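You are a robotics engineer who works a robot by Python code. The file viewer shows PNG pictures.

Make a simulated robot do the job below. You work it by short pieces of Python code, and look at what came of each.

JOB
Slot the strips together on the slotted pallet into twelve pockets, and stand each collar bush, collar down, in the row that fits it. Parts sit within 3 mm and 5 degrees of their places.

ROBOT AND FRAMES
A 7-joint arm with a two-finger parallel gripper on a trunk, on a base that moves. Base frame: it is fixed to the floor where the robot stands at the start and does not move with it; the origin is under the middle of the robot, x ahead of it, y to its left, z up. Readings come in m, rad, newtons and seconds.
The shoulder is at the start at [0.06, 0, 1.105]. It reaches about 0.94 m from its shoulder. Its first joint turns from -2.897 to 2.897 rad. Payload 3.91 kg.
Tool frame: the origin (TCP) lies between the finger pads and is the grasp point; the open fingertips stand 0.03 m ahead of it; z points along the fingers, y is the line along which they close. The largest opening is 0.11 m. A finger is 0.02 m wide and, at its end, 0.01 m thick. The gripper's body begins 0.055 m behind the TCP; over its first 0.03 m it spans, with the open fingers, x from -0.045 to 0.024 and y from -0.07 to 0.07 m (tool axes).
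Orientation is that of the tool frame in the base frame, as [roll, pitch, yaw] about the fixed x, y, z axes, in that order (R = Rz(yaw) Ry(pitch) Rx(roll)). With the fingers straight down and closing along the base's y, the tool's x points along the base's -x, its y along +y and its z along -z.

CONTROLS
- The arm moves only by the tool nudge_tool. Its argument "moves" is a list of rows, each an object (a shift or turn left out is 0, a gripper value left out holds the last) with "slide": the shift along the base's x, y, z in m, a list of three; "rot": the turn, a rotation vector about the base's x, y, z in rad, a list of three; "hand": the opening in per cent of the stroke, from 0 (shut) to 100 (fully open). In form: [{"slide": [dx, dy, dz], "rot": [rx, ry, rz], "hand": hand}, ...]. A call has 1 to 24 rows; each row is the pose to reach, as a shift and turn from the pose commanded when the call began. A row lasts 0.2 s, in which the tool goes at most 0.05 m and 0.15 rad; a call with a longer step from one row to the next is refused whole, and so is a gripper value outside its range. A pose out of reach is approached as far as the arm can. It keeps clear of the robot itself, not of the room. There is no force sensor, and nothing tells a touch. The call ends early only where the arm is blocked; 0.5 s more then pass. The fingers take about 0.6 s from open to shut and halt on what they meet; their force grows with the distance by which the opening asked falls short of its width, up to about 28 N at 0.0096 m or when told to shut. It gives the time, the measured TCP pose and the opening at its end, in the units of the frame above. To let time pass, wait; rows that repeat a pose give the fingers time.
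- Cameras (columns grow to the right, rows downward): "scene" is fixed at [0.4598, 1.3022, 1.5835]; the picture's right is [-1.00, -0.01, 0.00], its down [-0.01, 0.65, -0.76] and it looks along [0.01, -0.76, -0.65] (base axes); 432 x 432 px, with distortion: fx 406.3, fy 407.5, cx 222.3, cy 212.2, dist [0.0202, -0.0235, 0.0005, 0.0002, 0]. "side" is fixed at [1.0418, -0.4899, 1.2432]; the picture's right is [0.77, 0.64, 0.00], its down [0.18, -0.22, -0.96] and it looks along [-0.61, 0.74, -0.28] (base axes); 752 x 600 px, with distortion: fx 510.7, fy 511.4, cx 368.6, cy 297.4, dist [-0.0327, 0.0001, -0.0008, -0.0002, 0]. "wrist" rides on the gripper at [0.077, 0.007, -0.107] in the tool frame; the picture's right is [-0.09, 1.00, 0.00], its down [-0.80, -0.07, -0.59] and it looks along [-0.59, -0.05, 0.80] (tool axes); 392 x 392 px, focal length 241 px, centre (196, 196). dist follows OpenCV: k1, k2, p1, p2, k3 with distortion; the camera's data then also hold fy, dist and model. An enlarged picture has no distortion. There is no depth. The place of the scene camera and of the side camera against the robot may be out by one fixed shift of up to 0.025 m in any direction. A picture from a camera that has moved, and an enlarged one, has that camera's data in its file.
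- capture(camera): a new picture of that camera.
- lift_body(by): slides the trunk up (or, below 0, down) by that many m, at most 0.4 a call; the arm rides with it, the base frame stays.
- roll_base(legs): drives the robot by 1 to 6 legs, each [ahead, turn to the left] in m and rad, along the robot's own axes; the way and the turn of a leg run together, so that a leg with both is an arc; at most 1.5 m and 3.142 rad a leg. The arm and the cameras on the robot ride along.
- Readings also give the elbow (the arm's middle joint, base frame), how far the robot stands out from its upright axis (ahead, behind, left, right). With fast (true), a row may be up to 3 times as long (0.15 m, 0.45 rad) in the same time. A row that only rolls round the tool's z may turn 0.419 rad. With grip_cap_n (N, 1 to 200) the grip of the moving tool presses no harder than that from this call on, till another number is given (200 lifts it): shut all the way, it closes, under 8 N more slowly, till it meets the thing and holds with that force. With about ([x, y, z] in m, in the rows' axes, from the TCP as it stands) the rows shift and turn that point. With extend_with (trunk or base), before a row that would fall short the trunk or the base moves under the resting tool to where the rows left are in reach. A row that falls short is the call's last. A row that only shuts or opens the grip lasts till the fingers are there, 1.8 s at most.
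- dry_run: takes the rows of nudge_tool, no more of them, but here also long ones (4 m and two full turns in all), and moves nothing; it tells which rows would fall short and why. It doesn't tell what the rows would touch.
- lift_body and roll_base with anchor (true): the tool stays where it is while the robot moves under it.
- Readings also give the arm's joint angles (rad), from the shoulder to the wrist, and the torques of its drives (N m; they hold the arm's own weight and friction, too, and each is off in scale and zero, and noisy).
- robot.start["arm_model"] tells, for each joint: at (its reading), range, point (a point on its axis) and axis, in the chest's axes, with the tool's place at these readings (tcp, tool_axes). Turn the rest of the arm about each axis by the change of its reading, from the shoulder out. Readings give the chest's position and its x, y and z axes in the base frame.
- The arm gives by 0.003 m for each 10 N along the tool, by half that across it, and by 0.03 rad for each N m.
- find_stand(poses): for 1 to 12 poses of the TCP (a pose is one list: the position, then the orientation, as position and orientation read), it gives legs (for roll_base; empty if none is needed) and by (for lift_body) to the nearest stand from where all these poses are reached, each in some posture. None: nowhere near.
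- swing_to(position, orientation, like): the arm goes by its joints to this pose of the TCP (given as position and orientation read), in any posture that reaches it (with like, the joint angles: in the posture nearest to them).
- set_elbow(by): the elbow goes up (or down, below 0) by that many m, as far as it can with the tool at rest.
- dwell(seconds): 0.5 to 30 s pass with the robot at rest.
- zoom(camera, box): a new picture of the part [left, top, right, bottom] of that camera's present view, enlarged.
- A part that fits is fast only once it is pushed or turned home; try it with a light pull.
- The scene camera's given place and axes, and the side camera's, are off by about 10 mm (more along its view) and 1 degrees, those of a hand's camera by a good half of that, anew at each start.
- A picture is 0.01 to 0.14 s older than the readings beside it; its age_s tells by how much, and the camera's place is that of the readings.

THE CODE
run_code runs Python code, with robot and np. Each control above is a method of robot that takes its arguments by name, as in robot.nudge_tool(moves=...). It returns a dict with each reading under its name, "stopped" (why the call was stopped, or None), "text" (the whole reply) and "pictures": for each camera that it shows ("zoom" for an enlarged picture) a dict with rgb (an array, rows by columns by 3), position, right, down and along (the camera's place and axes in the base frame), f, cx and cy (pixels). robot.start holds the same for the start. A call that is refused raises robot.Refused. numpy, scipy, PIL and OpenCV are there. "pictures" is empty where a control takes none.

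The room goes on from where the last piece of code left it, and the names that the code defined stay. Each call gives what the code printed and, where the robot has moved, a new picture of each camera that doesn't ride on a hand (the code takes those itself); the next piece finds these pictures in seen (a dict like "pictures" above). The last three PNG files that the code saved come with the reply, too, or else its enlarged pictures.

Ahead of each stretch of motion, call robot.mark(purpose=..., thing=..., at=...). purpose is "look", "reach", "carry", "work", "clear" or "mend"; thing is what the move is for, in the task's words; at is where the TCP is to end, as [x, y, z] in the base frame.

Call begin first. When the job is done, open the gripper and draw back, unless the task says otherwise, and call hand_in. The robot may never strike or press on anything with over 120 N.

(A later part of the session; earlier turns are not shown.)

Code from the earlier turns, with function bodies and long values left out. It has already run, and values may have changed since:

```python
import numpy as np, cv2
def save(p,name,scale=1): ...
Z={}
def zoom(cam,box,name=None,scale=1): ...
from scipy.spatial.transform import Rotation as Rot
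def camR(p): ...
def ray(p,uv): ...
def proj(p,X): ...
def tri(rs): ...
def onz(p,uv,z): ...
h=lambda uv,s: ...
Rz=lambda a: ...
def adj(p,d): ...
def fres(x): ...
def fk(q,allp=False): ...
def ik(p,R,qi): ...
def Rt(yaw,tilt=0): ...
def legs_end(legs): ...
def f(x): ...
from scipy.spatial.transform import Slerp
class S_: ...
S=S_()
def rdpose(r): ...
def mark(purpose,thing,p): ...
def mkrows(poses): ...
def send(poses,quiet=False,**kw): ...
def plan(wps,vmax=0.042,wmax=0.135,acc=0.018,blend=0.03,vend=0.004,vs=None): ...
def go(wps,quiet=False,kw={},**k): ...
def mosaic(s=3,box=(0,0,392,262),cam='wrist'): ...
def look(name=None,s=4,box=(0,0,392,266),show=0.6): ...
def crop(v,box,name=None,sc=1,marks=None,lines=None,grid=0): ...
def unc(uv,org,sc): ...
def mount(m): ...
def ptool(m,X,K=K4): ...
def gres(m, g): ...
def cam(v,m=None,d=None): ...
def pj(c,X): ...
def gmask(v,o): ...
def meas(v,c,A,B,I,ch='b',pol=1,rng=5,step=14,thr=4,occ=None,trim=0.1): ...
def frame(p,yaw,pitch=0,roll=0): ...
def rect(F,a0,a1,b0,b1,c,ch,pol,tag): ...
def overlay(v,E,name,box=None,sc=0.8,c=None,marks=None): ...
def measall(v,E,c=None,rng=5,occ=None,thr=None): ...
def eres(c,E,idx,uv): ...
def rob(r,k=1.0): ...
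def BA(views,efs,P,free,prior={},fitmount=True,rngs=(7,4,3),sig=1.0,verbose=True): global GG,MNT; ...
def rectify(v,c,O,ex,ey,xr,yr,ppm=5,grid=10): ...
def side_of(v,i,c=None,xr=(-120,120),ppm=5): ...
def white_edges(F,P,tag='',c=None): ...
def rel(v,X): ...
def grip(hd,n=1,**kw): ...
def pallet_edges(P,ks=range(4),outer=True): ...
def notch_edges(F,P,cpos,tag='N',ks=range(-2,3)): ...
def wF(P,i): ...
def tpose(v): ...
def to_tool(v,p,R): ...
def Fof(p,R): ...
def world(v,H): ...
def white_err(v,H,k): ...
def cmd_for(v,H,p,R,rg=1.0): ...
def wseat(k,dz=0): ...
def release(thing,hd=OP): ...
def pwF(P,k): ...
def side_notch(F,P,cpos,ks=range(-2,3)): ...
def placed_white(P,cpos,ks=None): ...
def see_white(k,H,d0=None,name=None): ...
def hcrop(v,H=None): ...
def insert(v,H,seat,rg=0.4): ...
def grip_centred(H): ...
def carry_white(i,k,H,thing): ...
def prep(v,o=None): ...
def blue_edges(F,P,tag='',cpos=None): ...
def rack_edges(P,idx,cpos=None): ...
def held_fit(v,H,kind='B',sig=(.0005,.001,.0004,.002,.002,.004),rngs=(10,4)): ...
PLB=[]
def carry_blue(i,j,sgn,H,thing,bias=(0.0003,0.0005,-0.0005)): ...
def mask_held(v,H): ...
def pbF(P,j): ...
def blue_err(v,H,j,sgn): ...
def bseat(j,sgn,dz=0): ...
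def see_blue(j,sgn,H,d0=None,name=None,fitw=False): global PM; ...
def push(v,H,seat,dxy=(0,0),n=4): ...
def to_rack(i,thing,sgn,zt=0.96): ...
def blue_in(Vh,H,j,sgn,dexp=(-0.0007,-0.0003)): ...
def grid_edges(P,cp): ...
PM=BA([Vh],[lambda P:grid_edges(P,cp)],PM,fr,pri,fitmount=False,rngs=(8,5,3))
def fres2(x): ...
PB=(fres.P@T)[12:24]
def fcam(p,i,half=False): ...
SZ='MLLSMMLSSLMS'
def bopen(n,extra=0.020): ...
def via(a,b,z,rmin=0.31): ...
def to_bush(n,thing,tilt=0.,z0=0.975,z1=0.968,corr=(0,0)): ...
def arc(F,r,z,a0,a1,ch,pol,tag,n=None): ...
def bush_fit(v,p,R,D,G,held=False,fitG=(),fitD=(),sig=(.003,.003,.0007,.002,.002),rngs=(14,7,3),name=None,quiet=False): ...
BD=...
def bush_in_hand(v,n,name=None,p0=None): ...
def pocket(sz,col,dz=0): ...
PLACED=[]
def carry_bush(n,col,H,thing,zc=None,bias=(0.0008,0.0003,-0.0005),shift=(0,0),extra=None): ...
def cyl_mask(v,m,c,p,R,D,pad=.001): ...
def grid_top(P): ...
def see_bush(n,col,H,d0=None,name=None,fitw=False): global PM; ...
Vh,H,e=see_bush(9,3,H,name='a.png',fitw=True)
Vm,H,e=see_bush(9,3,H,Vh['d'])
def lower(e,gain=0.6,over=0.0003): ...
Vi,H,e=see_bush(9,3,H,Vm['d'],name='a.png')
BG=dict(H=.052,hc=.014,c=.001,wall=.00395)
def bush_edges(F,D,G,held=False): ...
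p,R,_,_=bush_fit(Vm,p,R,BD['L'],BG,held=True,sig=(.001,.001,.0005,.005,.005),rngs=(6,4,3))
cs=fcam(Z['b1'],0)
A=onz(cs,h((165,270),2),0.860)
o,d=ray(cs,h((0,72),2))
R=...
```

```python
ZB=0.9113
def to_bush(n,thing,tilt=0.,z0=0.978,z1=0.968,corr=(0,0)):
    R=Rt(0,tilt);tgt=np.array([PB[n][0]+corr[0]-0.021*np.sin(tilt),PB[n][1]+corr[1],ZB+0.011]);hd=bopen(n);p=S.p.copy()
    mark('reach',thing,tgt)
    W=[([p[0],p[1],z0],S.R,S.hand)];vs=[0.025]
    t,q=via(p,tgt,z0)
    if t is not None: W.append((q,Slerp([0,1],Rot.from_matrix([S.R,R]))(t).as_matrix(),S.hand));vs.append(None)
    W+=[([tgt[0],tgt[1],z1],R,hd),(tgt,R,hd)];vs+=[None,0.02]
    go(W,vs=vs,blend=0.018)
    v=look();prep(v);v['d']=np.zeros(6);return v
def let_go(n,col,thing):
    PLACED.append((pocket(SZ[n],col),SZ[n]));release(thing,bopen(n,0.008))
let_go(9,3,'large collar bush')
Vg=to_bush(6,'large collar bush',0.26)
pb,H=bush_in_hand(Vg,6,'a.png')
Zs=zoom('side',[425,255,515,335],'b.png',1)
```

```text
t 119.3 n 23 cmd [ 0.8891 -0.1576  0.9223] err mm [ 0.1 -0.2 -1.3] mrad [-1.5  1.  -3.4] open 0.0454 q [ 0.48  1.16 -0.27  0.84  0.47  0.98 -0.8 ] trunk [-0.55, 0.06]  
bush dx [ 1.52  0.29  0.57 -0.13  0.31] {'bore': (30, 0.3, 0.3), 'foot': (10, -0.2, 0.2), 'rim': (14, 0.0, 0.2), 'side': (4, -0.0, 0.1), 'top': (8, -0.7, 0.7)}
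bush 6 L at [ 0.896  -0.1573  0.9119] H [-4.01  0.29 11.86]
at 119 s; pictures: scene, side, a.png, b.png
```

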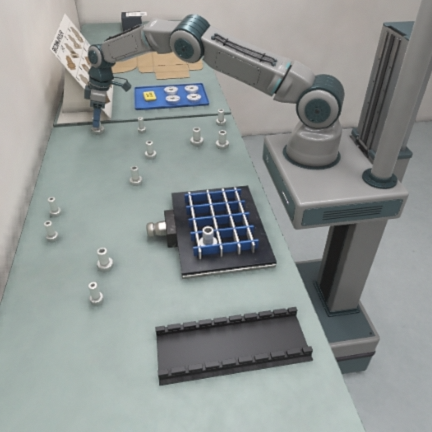

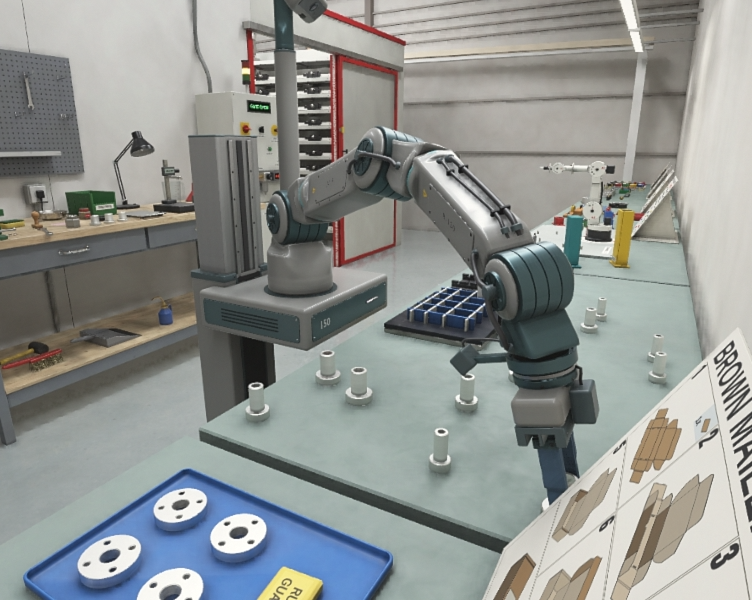

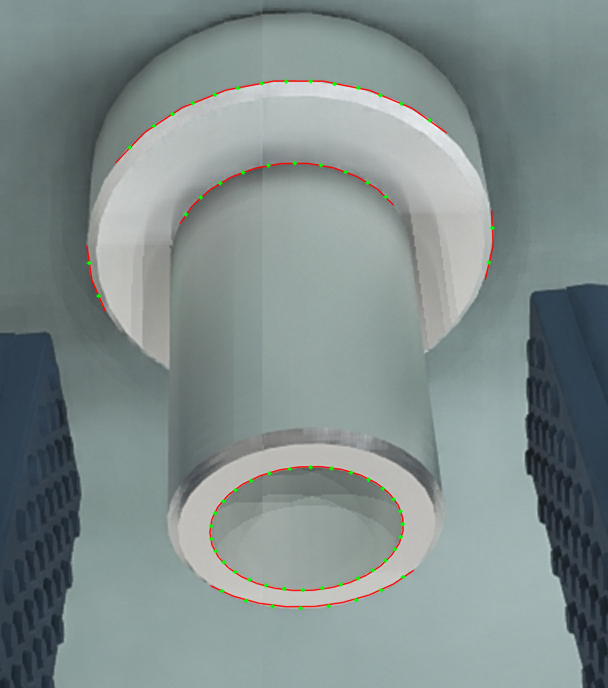

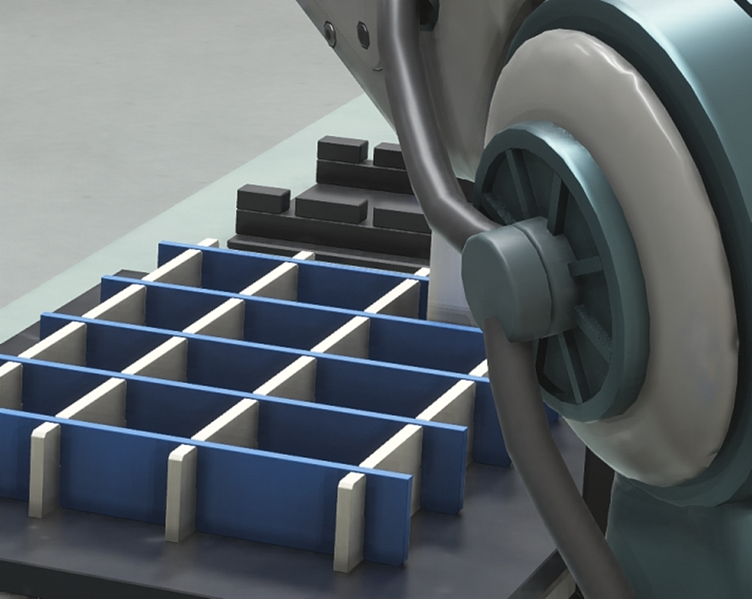

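```python
def see_bush(n,col,H,d0=None,name=None,fitw=False,inside=False):
    global PM
    v=look();prep(v);v['d']=np.array([-0.0008,-0.0000,0.0003,0,0,0.003]) if d0 is None else d0.copy();v['sig']=np.array([.0015]*3+[.003]*3)
    m0=v['mask'].copy();c=cam(v);p,R=world(v,H);cyl_mask(v,v['mask'],c,p,R,BD[SZ[n]],.002)
    for q,s in PLACED:
        D=dict(BD[s]);D['rc']=D['rs'];cyl_mask(v,v['mask'],c,q,np.eye(3),D,.002)
    BA([v],[grid_top],PM,[],fitmount=False,rngs=(12,6,3))
    if fitw:
        fr=[k+str(i) for i in range(4) for k in('wu','wa')]+['bv%d'%j for j in PLB];pri={k:(PM[k],.0002 if k[1]!='a' else .002) for k in fr}
        PM=BA([v],[grid_top],PM,fr,pri,fitmount=False,rngs=(4,3))
    v['mask']=m0;p,R=world(v,H)
    p,R,_,_=bush_fit(v,p,R,BD[SZ[n]],BG,held=True,sig=(.001,.001,.0004,.005,.005),rngs=(8,4,3))
    H=to_tool(v,p,R);e=p+R@[0,0,-BG['H']]-pocket(SZ[n],col,-BG['H'])
    print('foot err mm',np.round(e*1e3,2),'lean mrad',np.round(R[:2,2]*1e3,1))
    overlay(v,grid_top(PM)+bush_edges(Fof(p,R),BD[SZ[n]],BG,True),name or 'a.png',(450,250,1200,950),0.85)
    return v,H,e
def carry_bush(n,col,H,thing,zc=None,bias=(0.0007,-0.0001,-0.0003),extra=None):
    sh=S.R@np.array([0,H[0][1] if abs(H[0][1])>0.0007 else 0,0])
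    send([(S.p+sh,S.R,0)]*(2 if np.any(sh) else 1),quiet=True);print('opening',S.r['opening'])
    g=S.p.copy();H=(np.array([H[0][0],0.,H[0][2]]),H[1])
    hov=pocket(SZ[n],col,0.030)-S.R@H[0]+bias;zc=zc or hov[2]+0.02
    mark('carry',thing,hov-[0,0,0.030])
    W=[([g[0],g[1],zc],S.R,0)];vs=[0.022]
    t,q=via(g,hov,zc,0.30)
    if extra is not None: q=np.r_[extra,zc];t=.5
    if t is not None: W.append((q,S.R,0));vs.append(None)
    W+=[([hov[0],hov[1],zc],S.R,0),(hov,S.R,0)];vs+=[None,0.016]
    go(W,vs=vs,blend=0.016,acc=0.016,vmax=0.045)
    return H
H=carry_bush(6,2,H,'large collar bush')
Vh,H,e=see_bush(6,2,H)
```

```text
opening 0.0249
t 124.7 n 22 cmd [0.5923 0.4443 0.9732] err mm [ 0.6 -0.7  0.7] mrad [-1.5  1.  -3.4] open 0.0251 q [-1.19  0.35 -0.61  2.33  0.15  0.31  0.49] trunk [-0.55, 0.06]  

n 607 med 0.12 d [-1.49 -0.14  0.16  2.05 -3.41  3.81]
bush dx [ 0.24 -0.03 -0.29  1.51  1.88] {'bore': (30, 0.3, 0.3), 'bot': (8, 0.2, 0.2), 'foot': (10, -0.2, 0.2), 'top': (8, -0.9, 0.9)}
foot err mm [-0.46 -0.04 29.59] lean mrad [-1.2 -3.4]
at 125 s; pictures: scene, side, a.png
```

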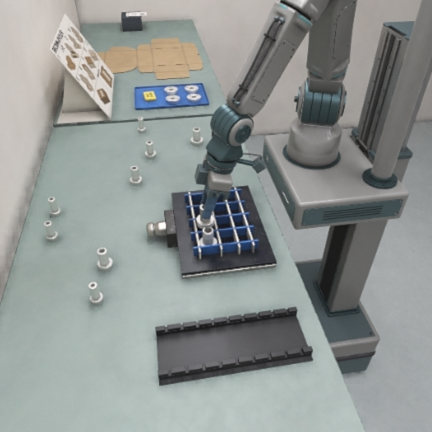

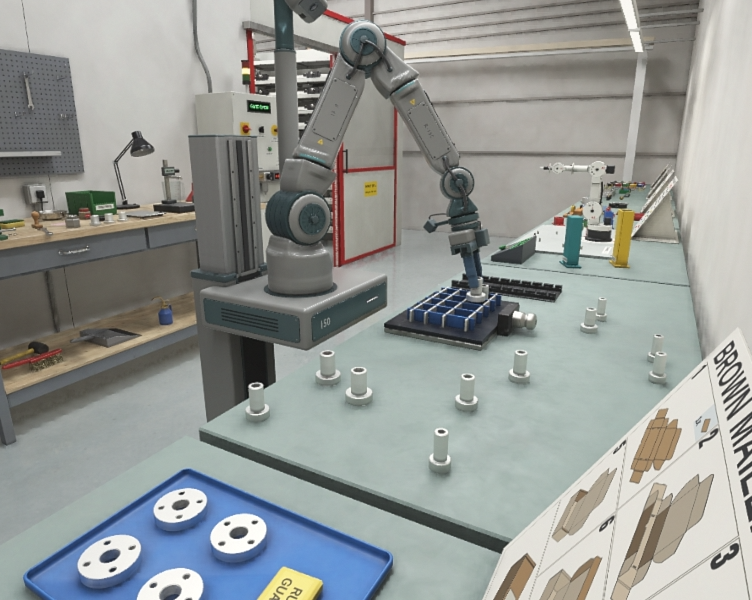

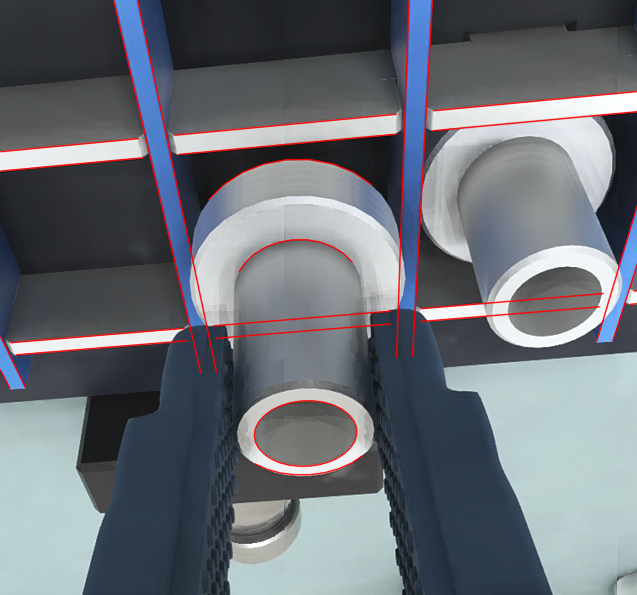

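```python
lower(e,gain=0.4,over=0.0005)
Vi,H,e=see_bush(6,2,H,Vh['d'])
print(S.r['joint torques'],S.log[-2][2]['joint torques'])
```

```text
t 126.1 n 6 cmd [0.5924 0.4443 0.9431] err mm [ 0.4 -0.7  1.3] mrad [-1.5  1.  -3.4] open 0.0251 q [-1.1   0.42 -0.52  2.34  0.21  0.22  0.45] trunk [-0.55, 0.06]  

n 567 med 0.16 d [-0.67  0.06  0.95  1.37 -2.96  2.62]
bush dx [ 0.1   0.01 -0.08 -0.07  1.89] {'bore': (30, 0.2, 0.2), 'foot': (10, -0.0, 0.1), 'top': (8, -1.3, 1.3)}
foot err mm [0.52 0.12 0.2 ] lean mrad [ 1.1 -2.7]
[-0.51, -12.11, -2.15, -4.92, -0.08, -0.43, 0.06] [-0.16, -11.94, -2.13, -5.75, -0.04, -0.24, 0.0]
at 126 s; pictures: scene, side, a.png
```

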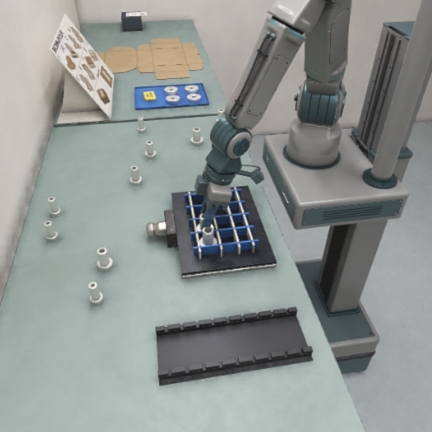

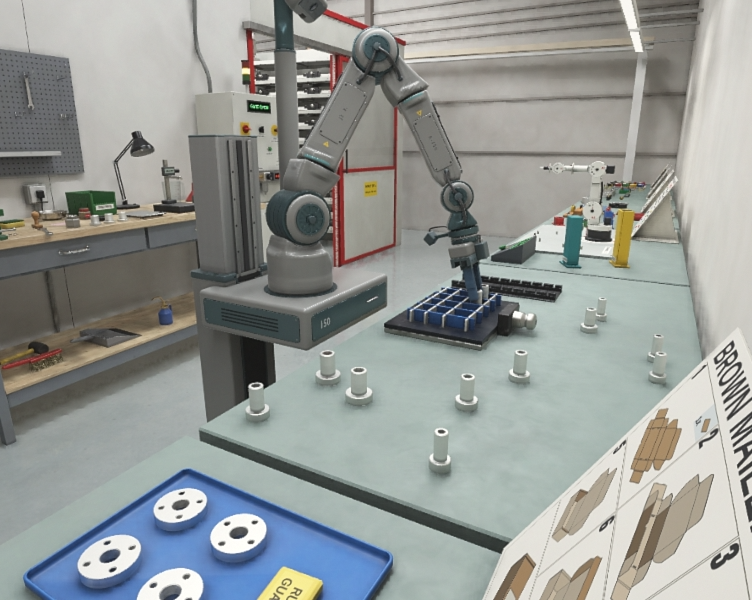

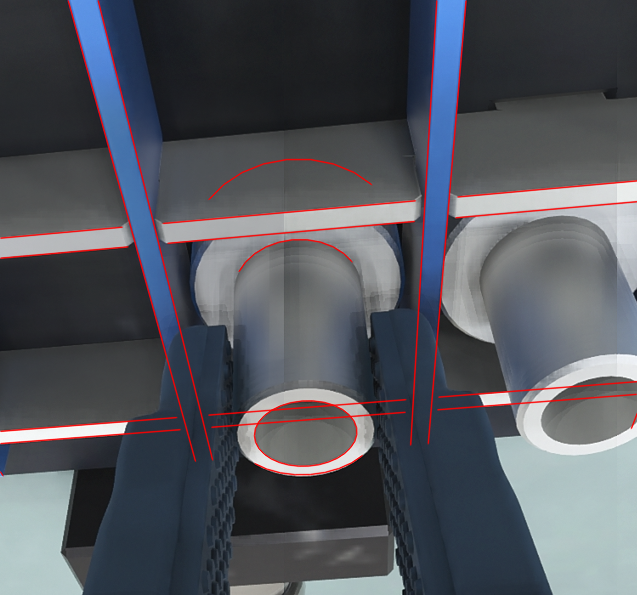

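```python
def fetch(n,col,thing,tilt=0.,**kw):
    Vg=to_bush(n,thing,tilt)
    pb,H=bush_in_hand(Vg,n);im=bush_fit.im
    if abs(H[0][1])>0.004 or abs(H[0][0]+0.01*np.sin(tilt))>0.004: save(im,'b.png');raise RuntimeError('check grasp')
    H=carry_bush(n,col,H,thing,**kw)
    assert abs(S.r['opening']-2*BD[SZ[n]]['rs'])<0.003
    return see_bush(n,col,H)
let_go(6,2,'large collar bush')
Vh,H,e=fetch(2,1,'large collar bush')
```

```text
t 130.5 n 17 cmd [ 0.5613 -0.0265  0.9223] err mm [ 0.5 -1.6  0. ] mrad [1.6 4.  0. ] open 0.0454 q [ 0.3   0.53 -0.46  2.2   0.47  0.52 -1.13] trunk [-0.55, 0.06]  
bush dx [ 0.88  0.83 -1.02 -0.46 -0.17] {'bore': (26, -0.1, 0.2), 'foot': (8, 0.1, 0.2), 'rim': (12, 0.1, 0.2), 'side': (4, -0.5, 0.5), 'top': (8, 1.1, 1.1)}
bush 2 L at [ 0.5622 -0.0257  0.9103] H [-0.88  0.83 12.02]
opening 0.0252
t 134.8 n 16 cmd [0.5983 0.3943 0.9748] err mm [ 1.  -1.1 -0. ] mrad [-0.4  1.  -1. ] open 0.0252 q [-0.78  0.34 -0.38  2.25  0.23  0.59  0.23] trunk [-0.55, 0.06]  

n 580 med 0.15 d [-0.4  -0.26  0.3   3.87 -1.32  5.64]
bush dx [-0.15 -0.02  0.36  0.64  5.16] {'bore': (30, 0.1, 0.1), 'bot': (8, -0.1, 0.1), 'foot': (10, -0.1, 0.1), 'top': (8, -0.5, 0.5)}
foot err mm [-0.02 -0.11 30.36] lean mrad [ 3.7 -4.1]
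at 135 s; pictures: scene, side, a.png
```

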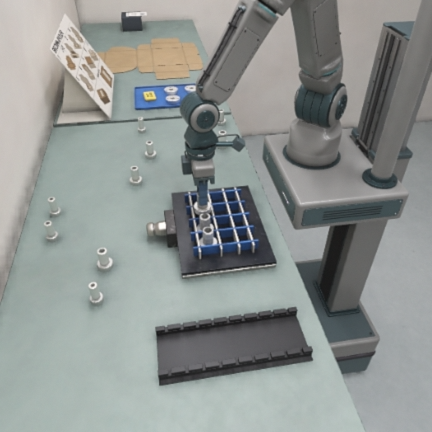

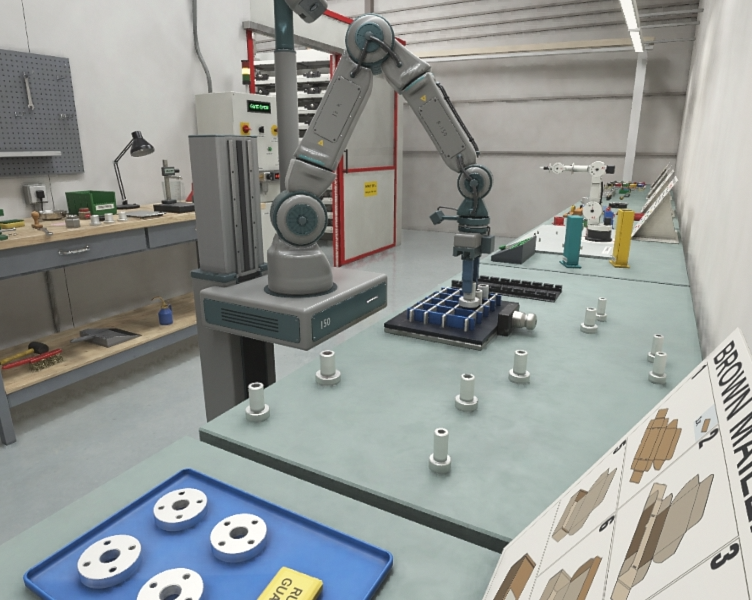

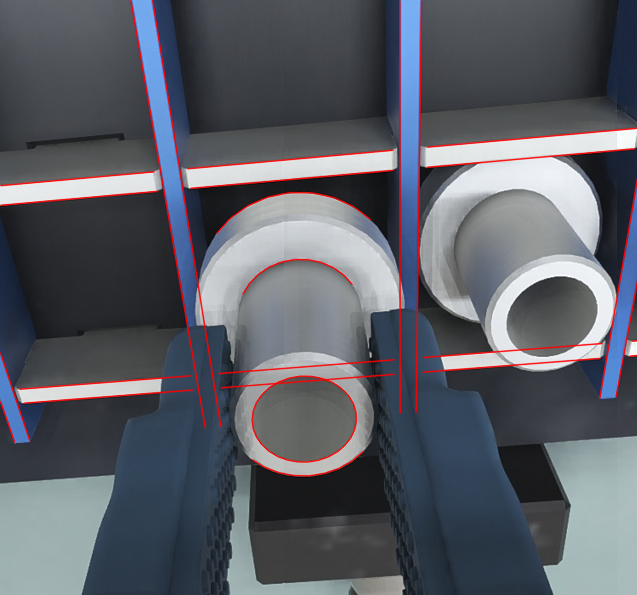

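```python
def set_down(n,col,Vh,H,e):
    lim=np.array([0.0009,0.0009 if SZ[n]=='L' else 0.002])
    if (np.abs(e[:2])>lim).any():
        send([(S.p+[-e[0]*.7,-e[1]*.7,0.028-e[2]],S.R,0)]);Vh,H,e=see_bush(n,col,H,Vh['d'])
        assert (np.abs(e[:2])<lim).all()
    lower(e,gain=0.55,over=0.0005)
    Vi,H,e=see_bush(n,col,H,Vh['d'],name='b.png')
    assert e[2]<0.0014 and np.abs(world(Vi,H)[1][:2,2]).max()<0.03
    return Vi,H,e
Vi,H,e=set_down(2,1,Vh,H,e)
let_go(2,1,'large collar bush')
Vh,H,e=fetch(1,0,'large collar bush')
```

```text
t 136.3 n 6 cmd [0.5983 0.3944 0.944 ] err mm [-0.3 -1.6  1. ] mrad [-0.4 -0.   1. ] open 0.0252 q [-0.74  0.41 -0.34  2.26  0.28  0.5   0.18] trunk [-0.55, 0.06]  

n 511 med 0.18 d [-1.01 -0.29  0.78  3.51 -2.09  6.87]
bush dx [ 0.02 -0.   -0.03 -0.    1.1 ] {'bore': (30, 0.1, 0.1), 'bot': (2, -2.4, 2.4), 'foot': (10, 0.0, 0.1), 'top': (8, -0.2, 0.2)}
foot err mm [-0.6  -0.1  -0.05] lean mrad [ 4.  -3.7]
t 140.4 n 15 cmd [0.4796 0.0069 0.9223] err mm [ 1.2 -0.9 -0.1] mrad [-3.6 -1.   5. ] open 0.0454 q [ 0.39  0.4  -0.44  2.46  0.48  0.36 -1.26] trunk [-0.55, 0.06]  
bush dx [-0.41  1.28  0.1   0.01  0.56] {'bore': (30, 0.2, 0.2), 'foot': (10, -0.2, 0.2), 'rim': (13, -0.0, 0.2), 'side': (4, -0.2, 0.2), 'top': (8, 1.3, 1.3)}
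bush 1 L at [0.4792 0.0082 0.9114] H [ 0.41  1.28 10.9 ]
opening 0.0251
t 144.5 n 15 cmd [0.5996 0.3444 0.9737] err mm [-0.6 -1.2  0.9] mrad [-4.6  1.   5. ] open 0.0251 q [-0.62  0.3  -0.33  2.3   0.18  0.56  0.14] trunk [-0.55, 0.06]  

n 410 med 0.16 d [-0.98  0.01  0.9   1.01 -3.95  9.06]
bush dx [ 0.4  -0.02 -0.04  1.15  4.35] {'bore': (30, 0.0, 0.1), 'bot': (8, -0.1, 0.1), 'foot': (10, 0.1, 0.1), 'top': (8, 0.3, 0.3)}
foot err mm [ 0.11  0.01 30.56] lean mrad [ 1.  -2.2]
at 144 s; pictures: scene, side, b.png, a.png
```

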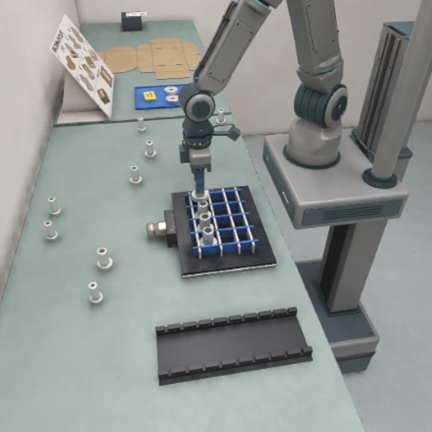

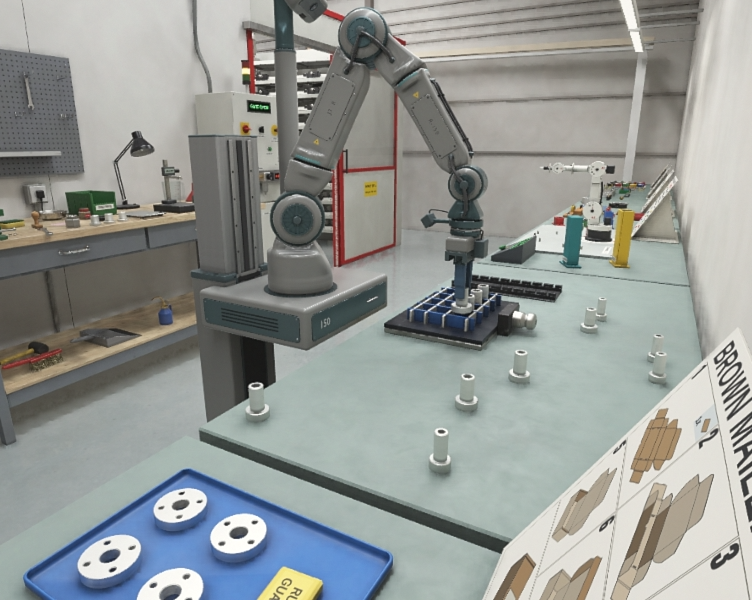

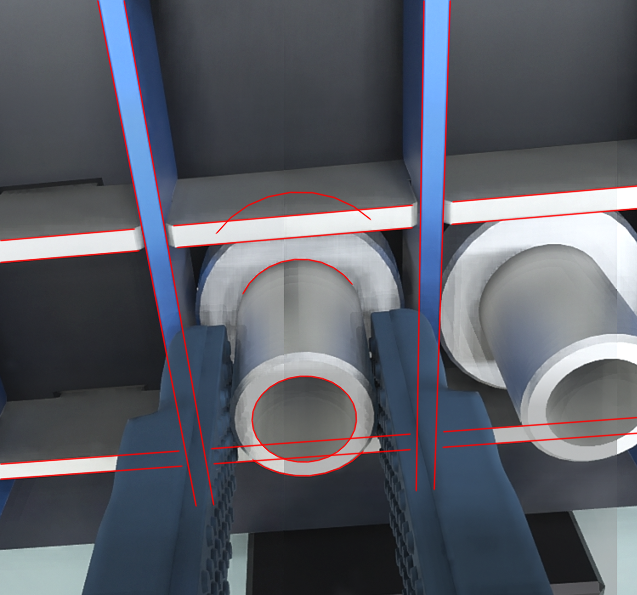

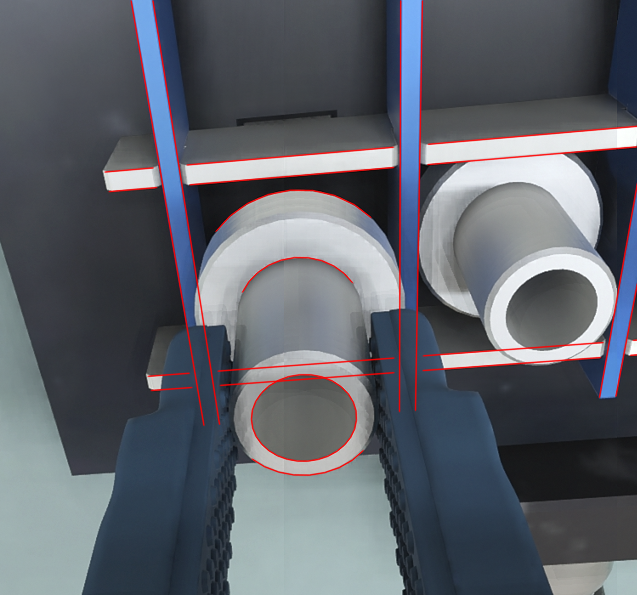

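```python
Vi,H,e=set_down(1,0,Vh,H,e)
let_go(1,0,'large collar bush')
Vh,H,e=fetch(10,3,'medium collar bush',zc=1.015)
```

```text
t 146.0 n 6 cmd [0.5995 0.3444 0.9426] err mm [ 0.2 -1.3  1.4] mrad [-1.6 -2.   4. ] open 0.0251 q [-0.58  0.38 -0.29  2.32  0.23  0.47  0.09] trunk [-0.55, 0.06]  

n 342 med 0.25 d [-1.2   0.34  1.18  1.9  -4.84  9.63]
bush dx [-0.    0.01  0.06  0.01  0.5 ] {'bore': (30, 0.1, 0.1), 'bot': (1, -2.8, 2.8), 'foot': (10, -0.0, 0.1), 'top': (8, -0.3, 0.3)}
foot err mm [-0.14  0.4  -0.17] lean mrad [ 0.6 -3.1]
t 149.4 n 12 cmd [0.8425 0.4988 0.9223] err mm [-0.6 -0.5 -0.6] mrad [3.6 2.  2. ] open 0.0415 q [-0.57  0.97 -0.26  1.21  0.26  0.99  0.27] trunk [-0.55, 0.06]  
bush dx [ 1.22  0.28 -0.06 -0.7   0.08] {'bore': (30, -0.0, 0.1), 'foot': (10, 0.0, 0.3), 'rim': (8, -0.1, 0.2), 'side': (4, -0.4, 0.8), 'top': (8, 0.2, 0.3)}
bush 10 M at [0.8437 0.4991 0.9112] H [-1.22  0.28 11.06]
opening 0.021
t 153.4 n 15 cmd [0.552  0.4944 0.9739] err mm [ 0.6 -0.  -0.4] mrad [1.6 2.  2. ] open 0.021 q [-0.96  0.37 -0.27  2.19  0.18  0.6   0.56] trunk [-0.55, 0.06]  

n 483 med 0.33 d [-0.72 -0.27 -0.01  3.6   3.1   7.74]
bush dx [-0.06  0.03 -0.15 -3.1   1.02] {'bore': (30, 0.1, 0.1), 'bot': (8, 0.0, 0.1), 'foot': (10, -0.0, 0.1), 'top': (8, -0.1, 0.2)}
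foot err mm [-0.33 -0.3  29.54] lean mrad [4.2 0.2]
at 153 s; pictures: scene, side, b.png, a.png
```

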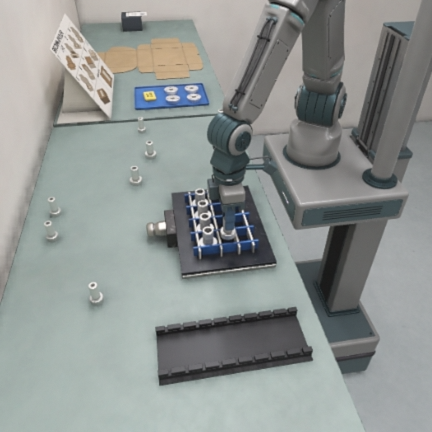

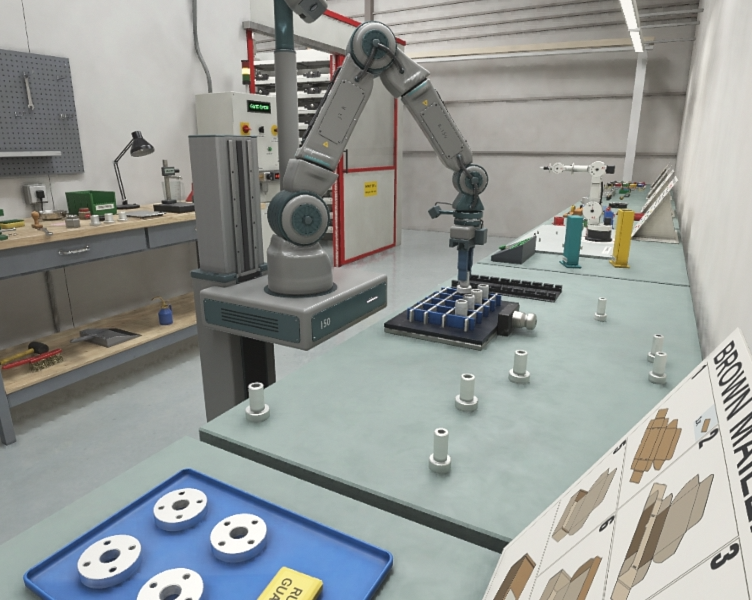

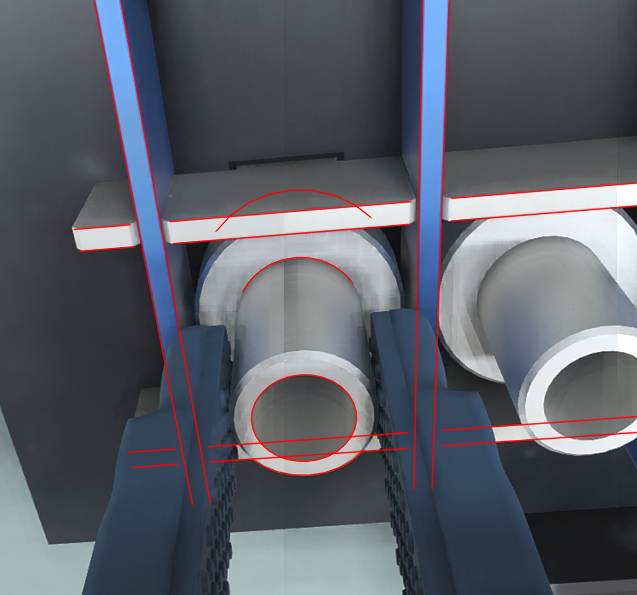

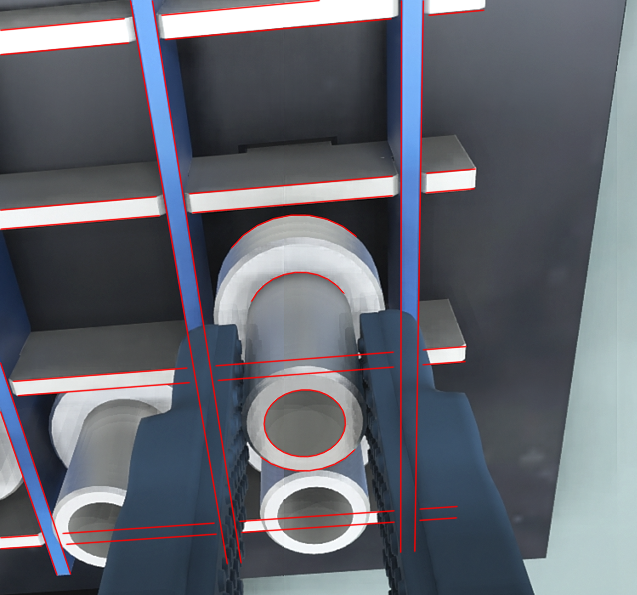

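```python
Vi,H,e=set_down(10,3,Vh,H,e)
let_go(10,3,'medium collar bush')
Vh,H,e=fetch(5,2,'medium collar bush',zc=1.015)
```

```text
t 154.9 n 6 cmd [0.5521 0.4945 0.9438] err mm [ 1.2 -1.6  0.3] mrad [1.6 2.  2. ] open 0.021 q [-0.93  0.43 -0.24  2.21  0.21  0.52  0.53] trunk [-0.55, 0.06]  

n 411 med 0.38 d [-0.31 -0.57  0.38  3.19  2.03  6.38]
bush dx [ 0.07  0.   -0.1  -0.37  1.01] {'bore': (30, 0.1, 0.1), 'bot': (2, -2.5, 2.5), 'foot': (10, 0.0, 0.1), 'top': (8, -0.0, 0.3)}
foot err mm [ 0.34 -0.48 -0.2 ] lean mrad [4.1 1. ]
t 158.8 n 15 cmd [0.7677 0.1732 0.9223] err mm [ 0.1 -1.9 -0.5] mrad [ 0.6  7.  -2. ] open 0.0419 q [-0.1   0.7  -0.29  1.79  0.29  0.7  -0.34] trunk [-0.55, 0.06]  
bush dx [ 0.61  1.34  0.15 -0.4   0.  ] {'bore': (30, -0.0, 0.1), 'foot': (10, 0.1, 0.1), 'rim': (8, -0.0, 0.1), 'side': (4, -0.4, 0.4), 'top': (8, 0.1, 0.3)}
bush 5 M at [0.7683 0.1746 0.9115] H [-0.61  1.34 10.85]
opening 0.0209
t 163.3 n 17 cmd [0.5526 0.4443 0.9736] err mm [ 0.6 -2.1 -0.1] mrad [ 0.6  7.  -4. ] open 0.0209 q [-0.8   0.31 -0.2   2.29  0.12  0.56  0.51] trunk [-0.55, 0.06]  

n 613 med 0.25 d [-0.28 -0.59 -0.16  3.61  1.33  1.78]
bush dx [-0.01 -0.01 -0.16  0.22  0.84] {'bore': (30, 0.0, 0.0), 'bot': (8, 0.0, 0.1), 'foot': (10, -0.0, 0.1), 'top': (8, 0.3, 0.4)}
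foot err mm [ 0.28 -0.48 29.38] lean mrad [ 2.2 -3.4]
at 163 s; pictures: scene, side, b.png, a.png
```

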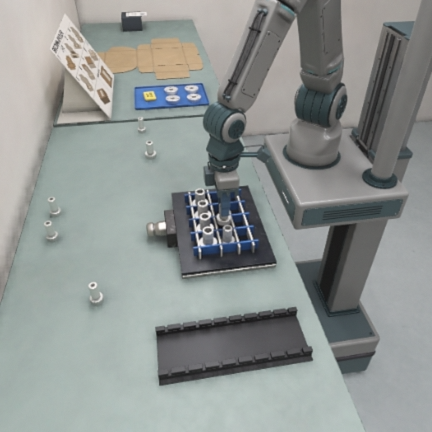

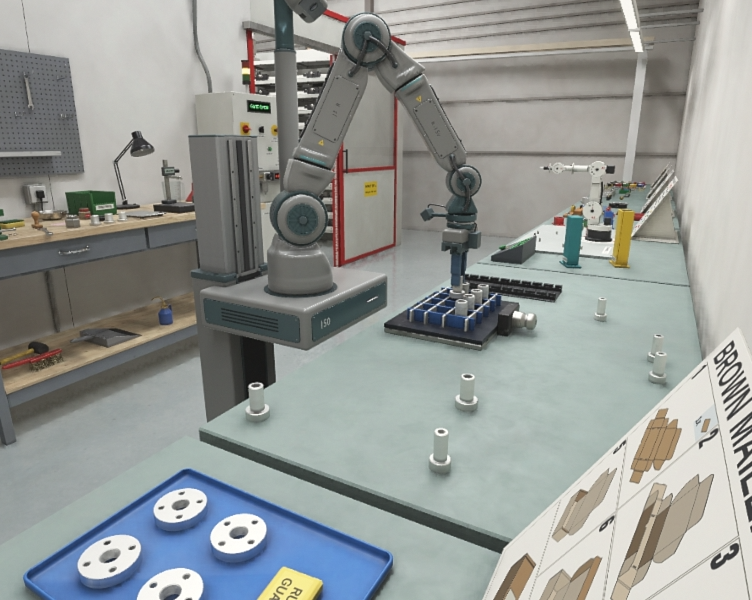

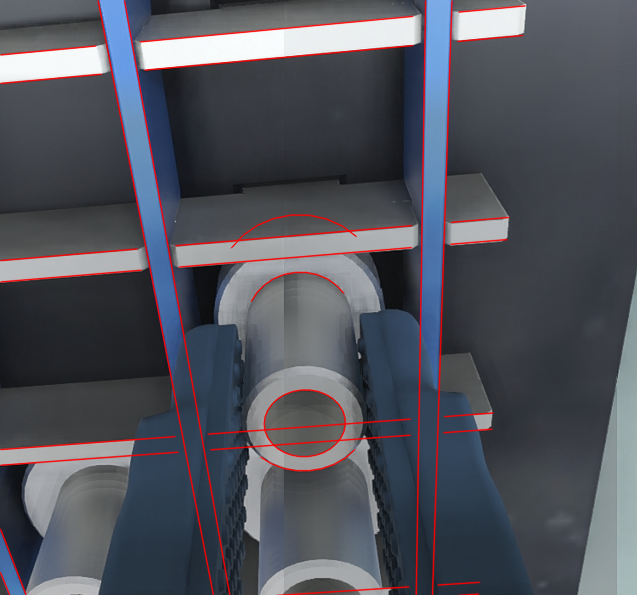

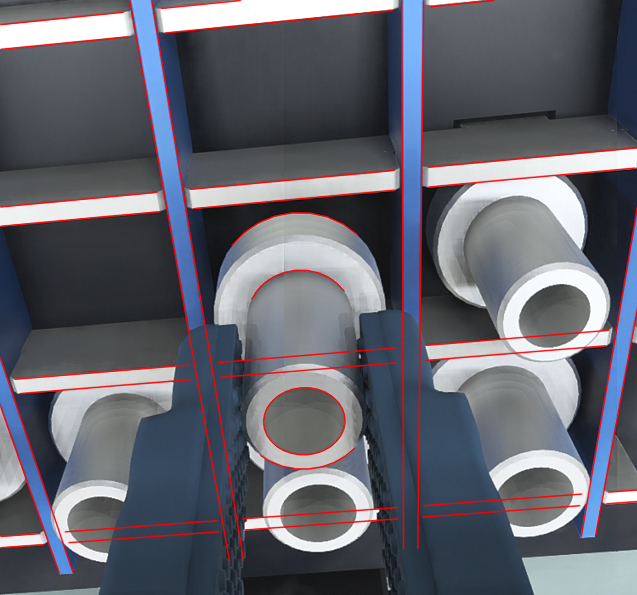

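```python
Vi,H,e=set_down(5,2,Vh,H,e)
let_go(5,2,'medium collar bush')
Vh,H,e=fetch(4,1,'medium collar bush',zc=1.015)
```

```text
t 164.8 n 6 cmd [0.5524 0.4446 0.9438] err mm [-0.9 -0.8  0.2] mrad [ 0.6  7.  -4. ] open 0.0209 q [-0.82  0.38 -0.22  2.31  0.18  0.48  0.45] trunk [-0.55, 0.06]  

n 568 med 0.38 d [-1.1  -0.87  0.34  3.05  2.08  0.9 ]
bush dx [ 0.07 -0.   -0.09  0.2   1.05] {'bore': (30, 0.1, 0.1), 'foot': (10, -0.0, 0.1), 'top': (8, 0.1, 0.4)}
foot err mm [-0.72 -0.53 -0.09] lean mrad [ 4.  -3.1]
t 169.0 n 16 cmd [0.7194 0.035  0.9223] err mm [-0.1 -1.6  0.3] mrad [-2.6 -1.   2. ] open 0.0421 q [ 0.19  0.67 -0.28  1.84  0.28  0.66 -0.64] trunk [-0.55, 0.06]  
bush dx [ 0.94  1.78 -0.12 -0.25  0.47] {'bore': (30, 0.1, 0.1), 'foot': (10, -0.1, 0.1), 'rim': (8, -0.1, 0.1), 'side': (4, -0.1, 0.2), 'top': (8, 1.0, 1.0)}
bush 4 M at [0.7203 0.0368 0.9112] H [-0.94  1.78 11.12]
opening 0.0211
t 173.6 n 18 cmd [0.5523 0.3943 0.9739] err mm [ 0.4  0.4 -0.8] mrad [-2.6 -1.   2. ] open 0.0212 q [-0.65  0.25 -0.16  2.38  0.08  0.52  0.43] trunk [-0.55, 0.06]  

n 553 med 0.31 d [-0.93 -0.37 -0.28  2.25 -4.26  6.38]
bush dx [ 0.14 -0.04 -0.29  2.24  4.65] {'bore': (30, 0.2, 0.2), 'bot': (8, -0.0, 0.0), 'foot': (10, -0.0, 0.1), 'top': (8, 0.6, 0.6)}
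foot err mm [-0.09 -0.25 29.13] lean mrad [ 0.9 -4.2]
at 174 s; pictures: scene, side, b.png, a.png
```

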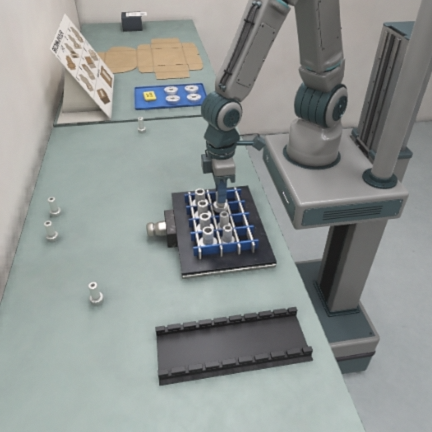

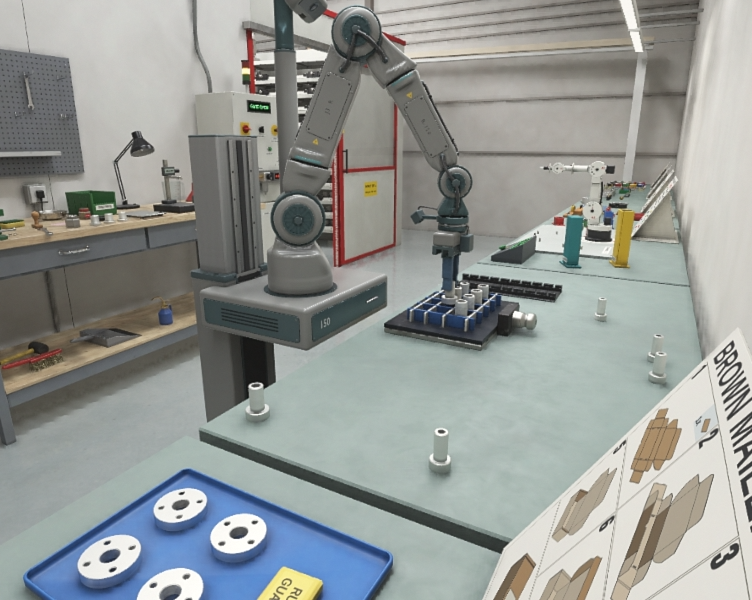

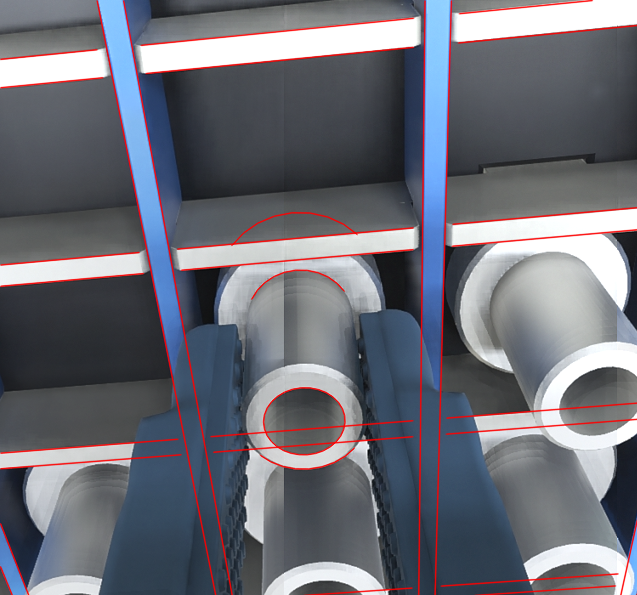

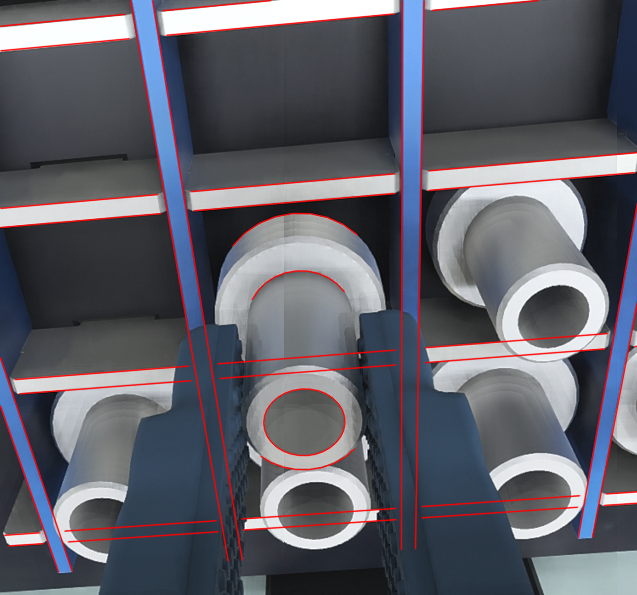

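```python
for n,c in {0:(0,1.2),3:(1.2,1.2),7:(.6,.6),8:(.5,.4),11:(1,0)}.items(): PB[n,:2]+=np.array(c)*1e-3
Vi,H,e=set_down(4,1,Vh,H,e)
let_go(4,1,'medium collar bush')
Vh,H,e=fetch(0,0,'medium collar bush',zc=1.005)
```

```text
t 175.2 n 6 cmd [0.5523 0.3945 0.9443] err mm [ 0.5 -1.6  0.9] mrad [-2.6 -1.   2. ] open 0.0212 q [-0.63  0.33 -0.14  2.39  0.1   0.43  0.4 ] trunk [-0.55, 0.06]  

n 507 med 0.36 d [-0.12 -0.68  0.88  2.65 -4.52  6.51]
bush dx [ 0.13 -0.   -0.17  0.68  2.07] {'bore': (30, 0.1, 0.1), 'bot': (2, -2.4, 2.4), 'foot': (10, -0.0, 0.1), 'top': (8, 0.1, 0.3)}
foot err mm [ 0.81 -0.37  0.5 ] lean mrad [ 2.7 -5.3]
t 180.1 n 19 cmd [ 0.4571 -0.1478  0.9223] err mm [-0.2 -2.  -0.4] mrad [1.6 0.  0. ] open 0.0411 q [ 0.8   0.56 -0.35  2.1   0.36  0.55 -1.41] trunk [-0.55, 0.06]  
bush dx [0. 0. 0. 0. 0.] {}
bush 0 M at [ 0.4571 -0.1478  0.9113] H [ 0.  0. 11.]
opening 0.0001
t 184.9 n 19 cmd [0.5532 0.3444 0.9738] err mm [-0.4 -1.   0.9] mrad [1.6 0.  0. ] open 0.0001 q [-0.35  0.21  0.02  2.44 -0.01  0.5   0.37] trunk [-0.55, 0.06]  
Traceback (most recent call last):
  File "code68", line 5, in <module>
    Vh,H,e=fetch(0,0,'medium collar bush',zc=1.005)
           ~~~~~^^^^^^^^^^^^^^^^^^^^^^^^^^^^^^^^^^^
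  File "code63", line 7, in fetch
    assert abs(S.r['opening']-2*BD[SZ[n]]['rs'])<0.003
           ^^^^^^^^^^^^^^^^^^^^^^^^^^^^^^^^^^^^^^^^^^^
AssertionError
at 185 s; pictures: scene, side, b.png
```

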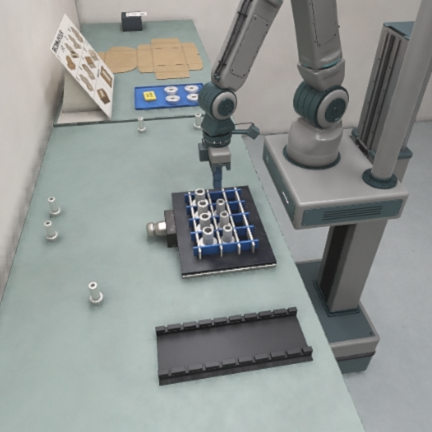

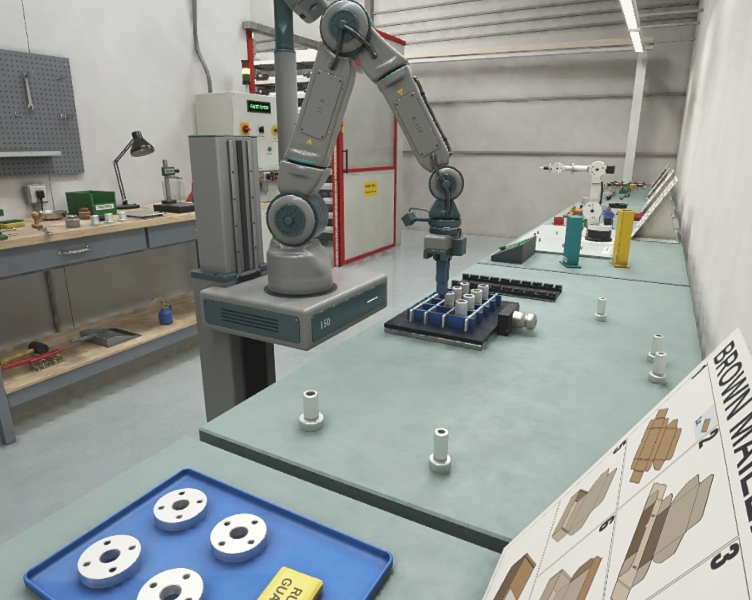

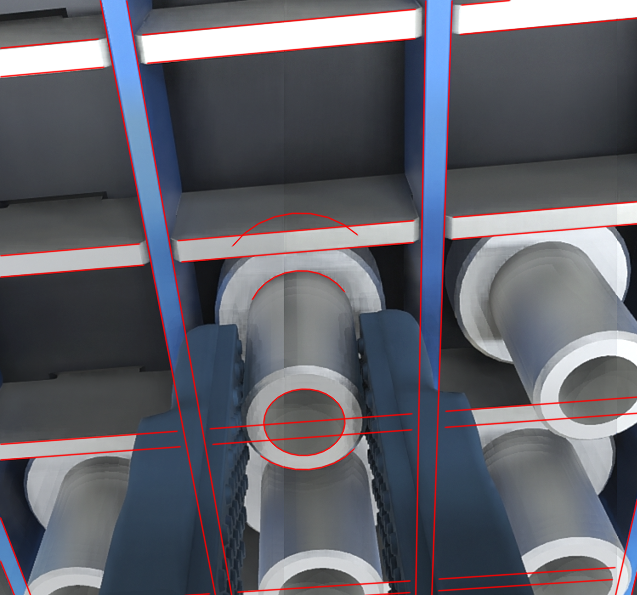

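```python
save(S.views[-1],'a.png',0.6)
Zs=zoom('side',[230,360,350,455],'b.png',1)
Zc=zoom('scene',[170,90,242,162],'c.png',1.5)
for cp_,cR_,r in S.log[-4:]: print(r['t'],cp_,r['stopped'],r['joint torques'],r['robot x, y, heading'])
```

```text
175.7 [0.5523 0.3945 0.9443] None [-0.22, -11.92, -0.49, -4.47, -0.03, 0.03, 0.04] [0.1486, 0.2641, 0.179]
180.1 [ 0.4571 -0.1478  0.9223] None [-0.16, -15.65, -1.83, -4.92, -0.03, -0.03, 0.02] [0.1486, 0.2641, 0.179]
180.7 [ 0.4571 -0.1478  0.9223] None [-0.07, -15.04, -1.84, -5.3, -0.05, 0.04, 0.03] [0.1486, 0.2641, 0.179]
184.9 [0.5532 0.3444 0.9738] None [-0.04, -10.39, 0.2, -5.35, 0.08, 0.0, -0.02] [0.1486, 0.2641, 0.179]
at 185 s; pictures: a.png, b.png, c.png
```

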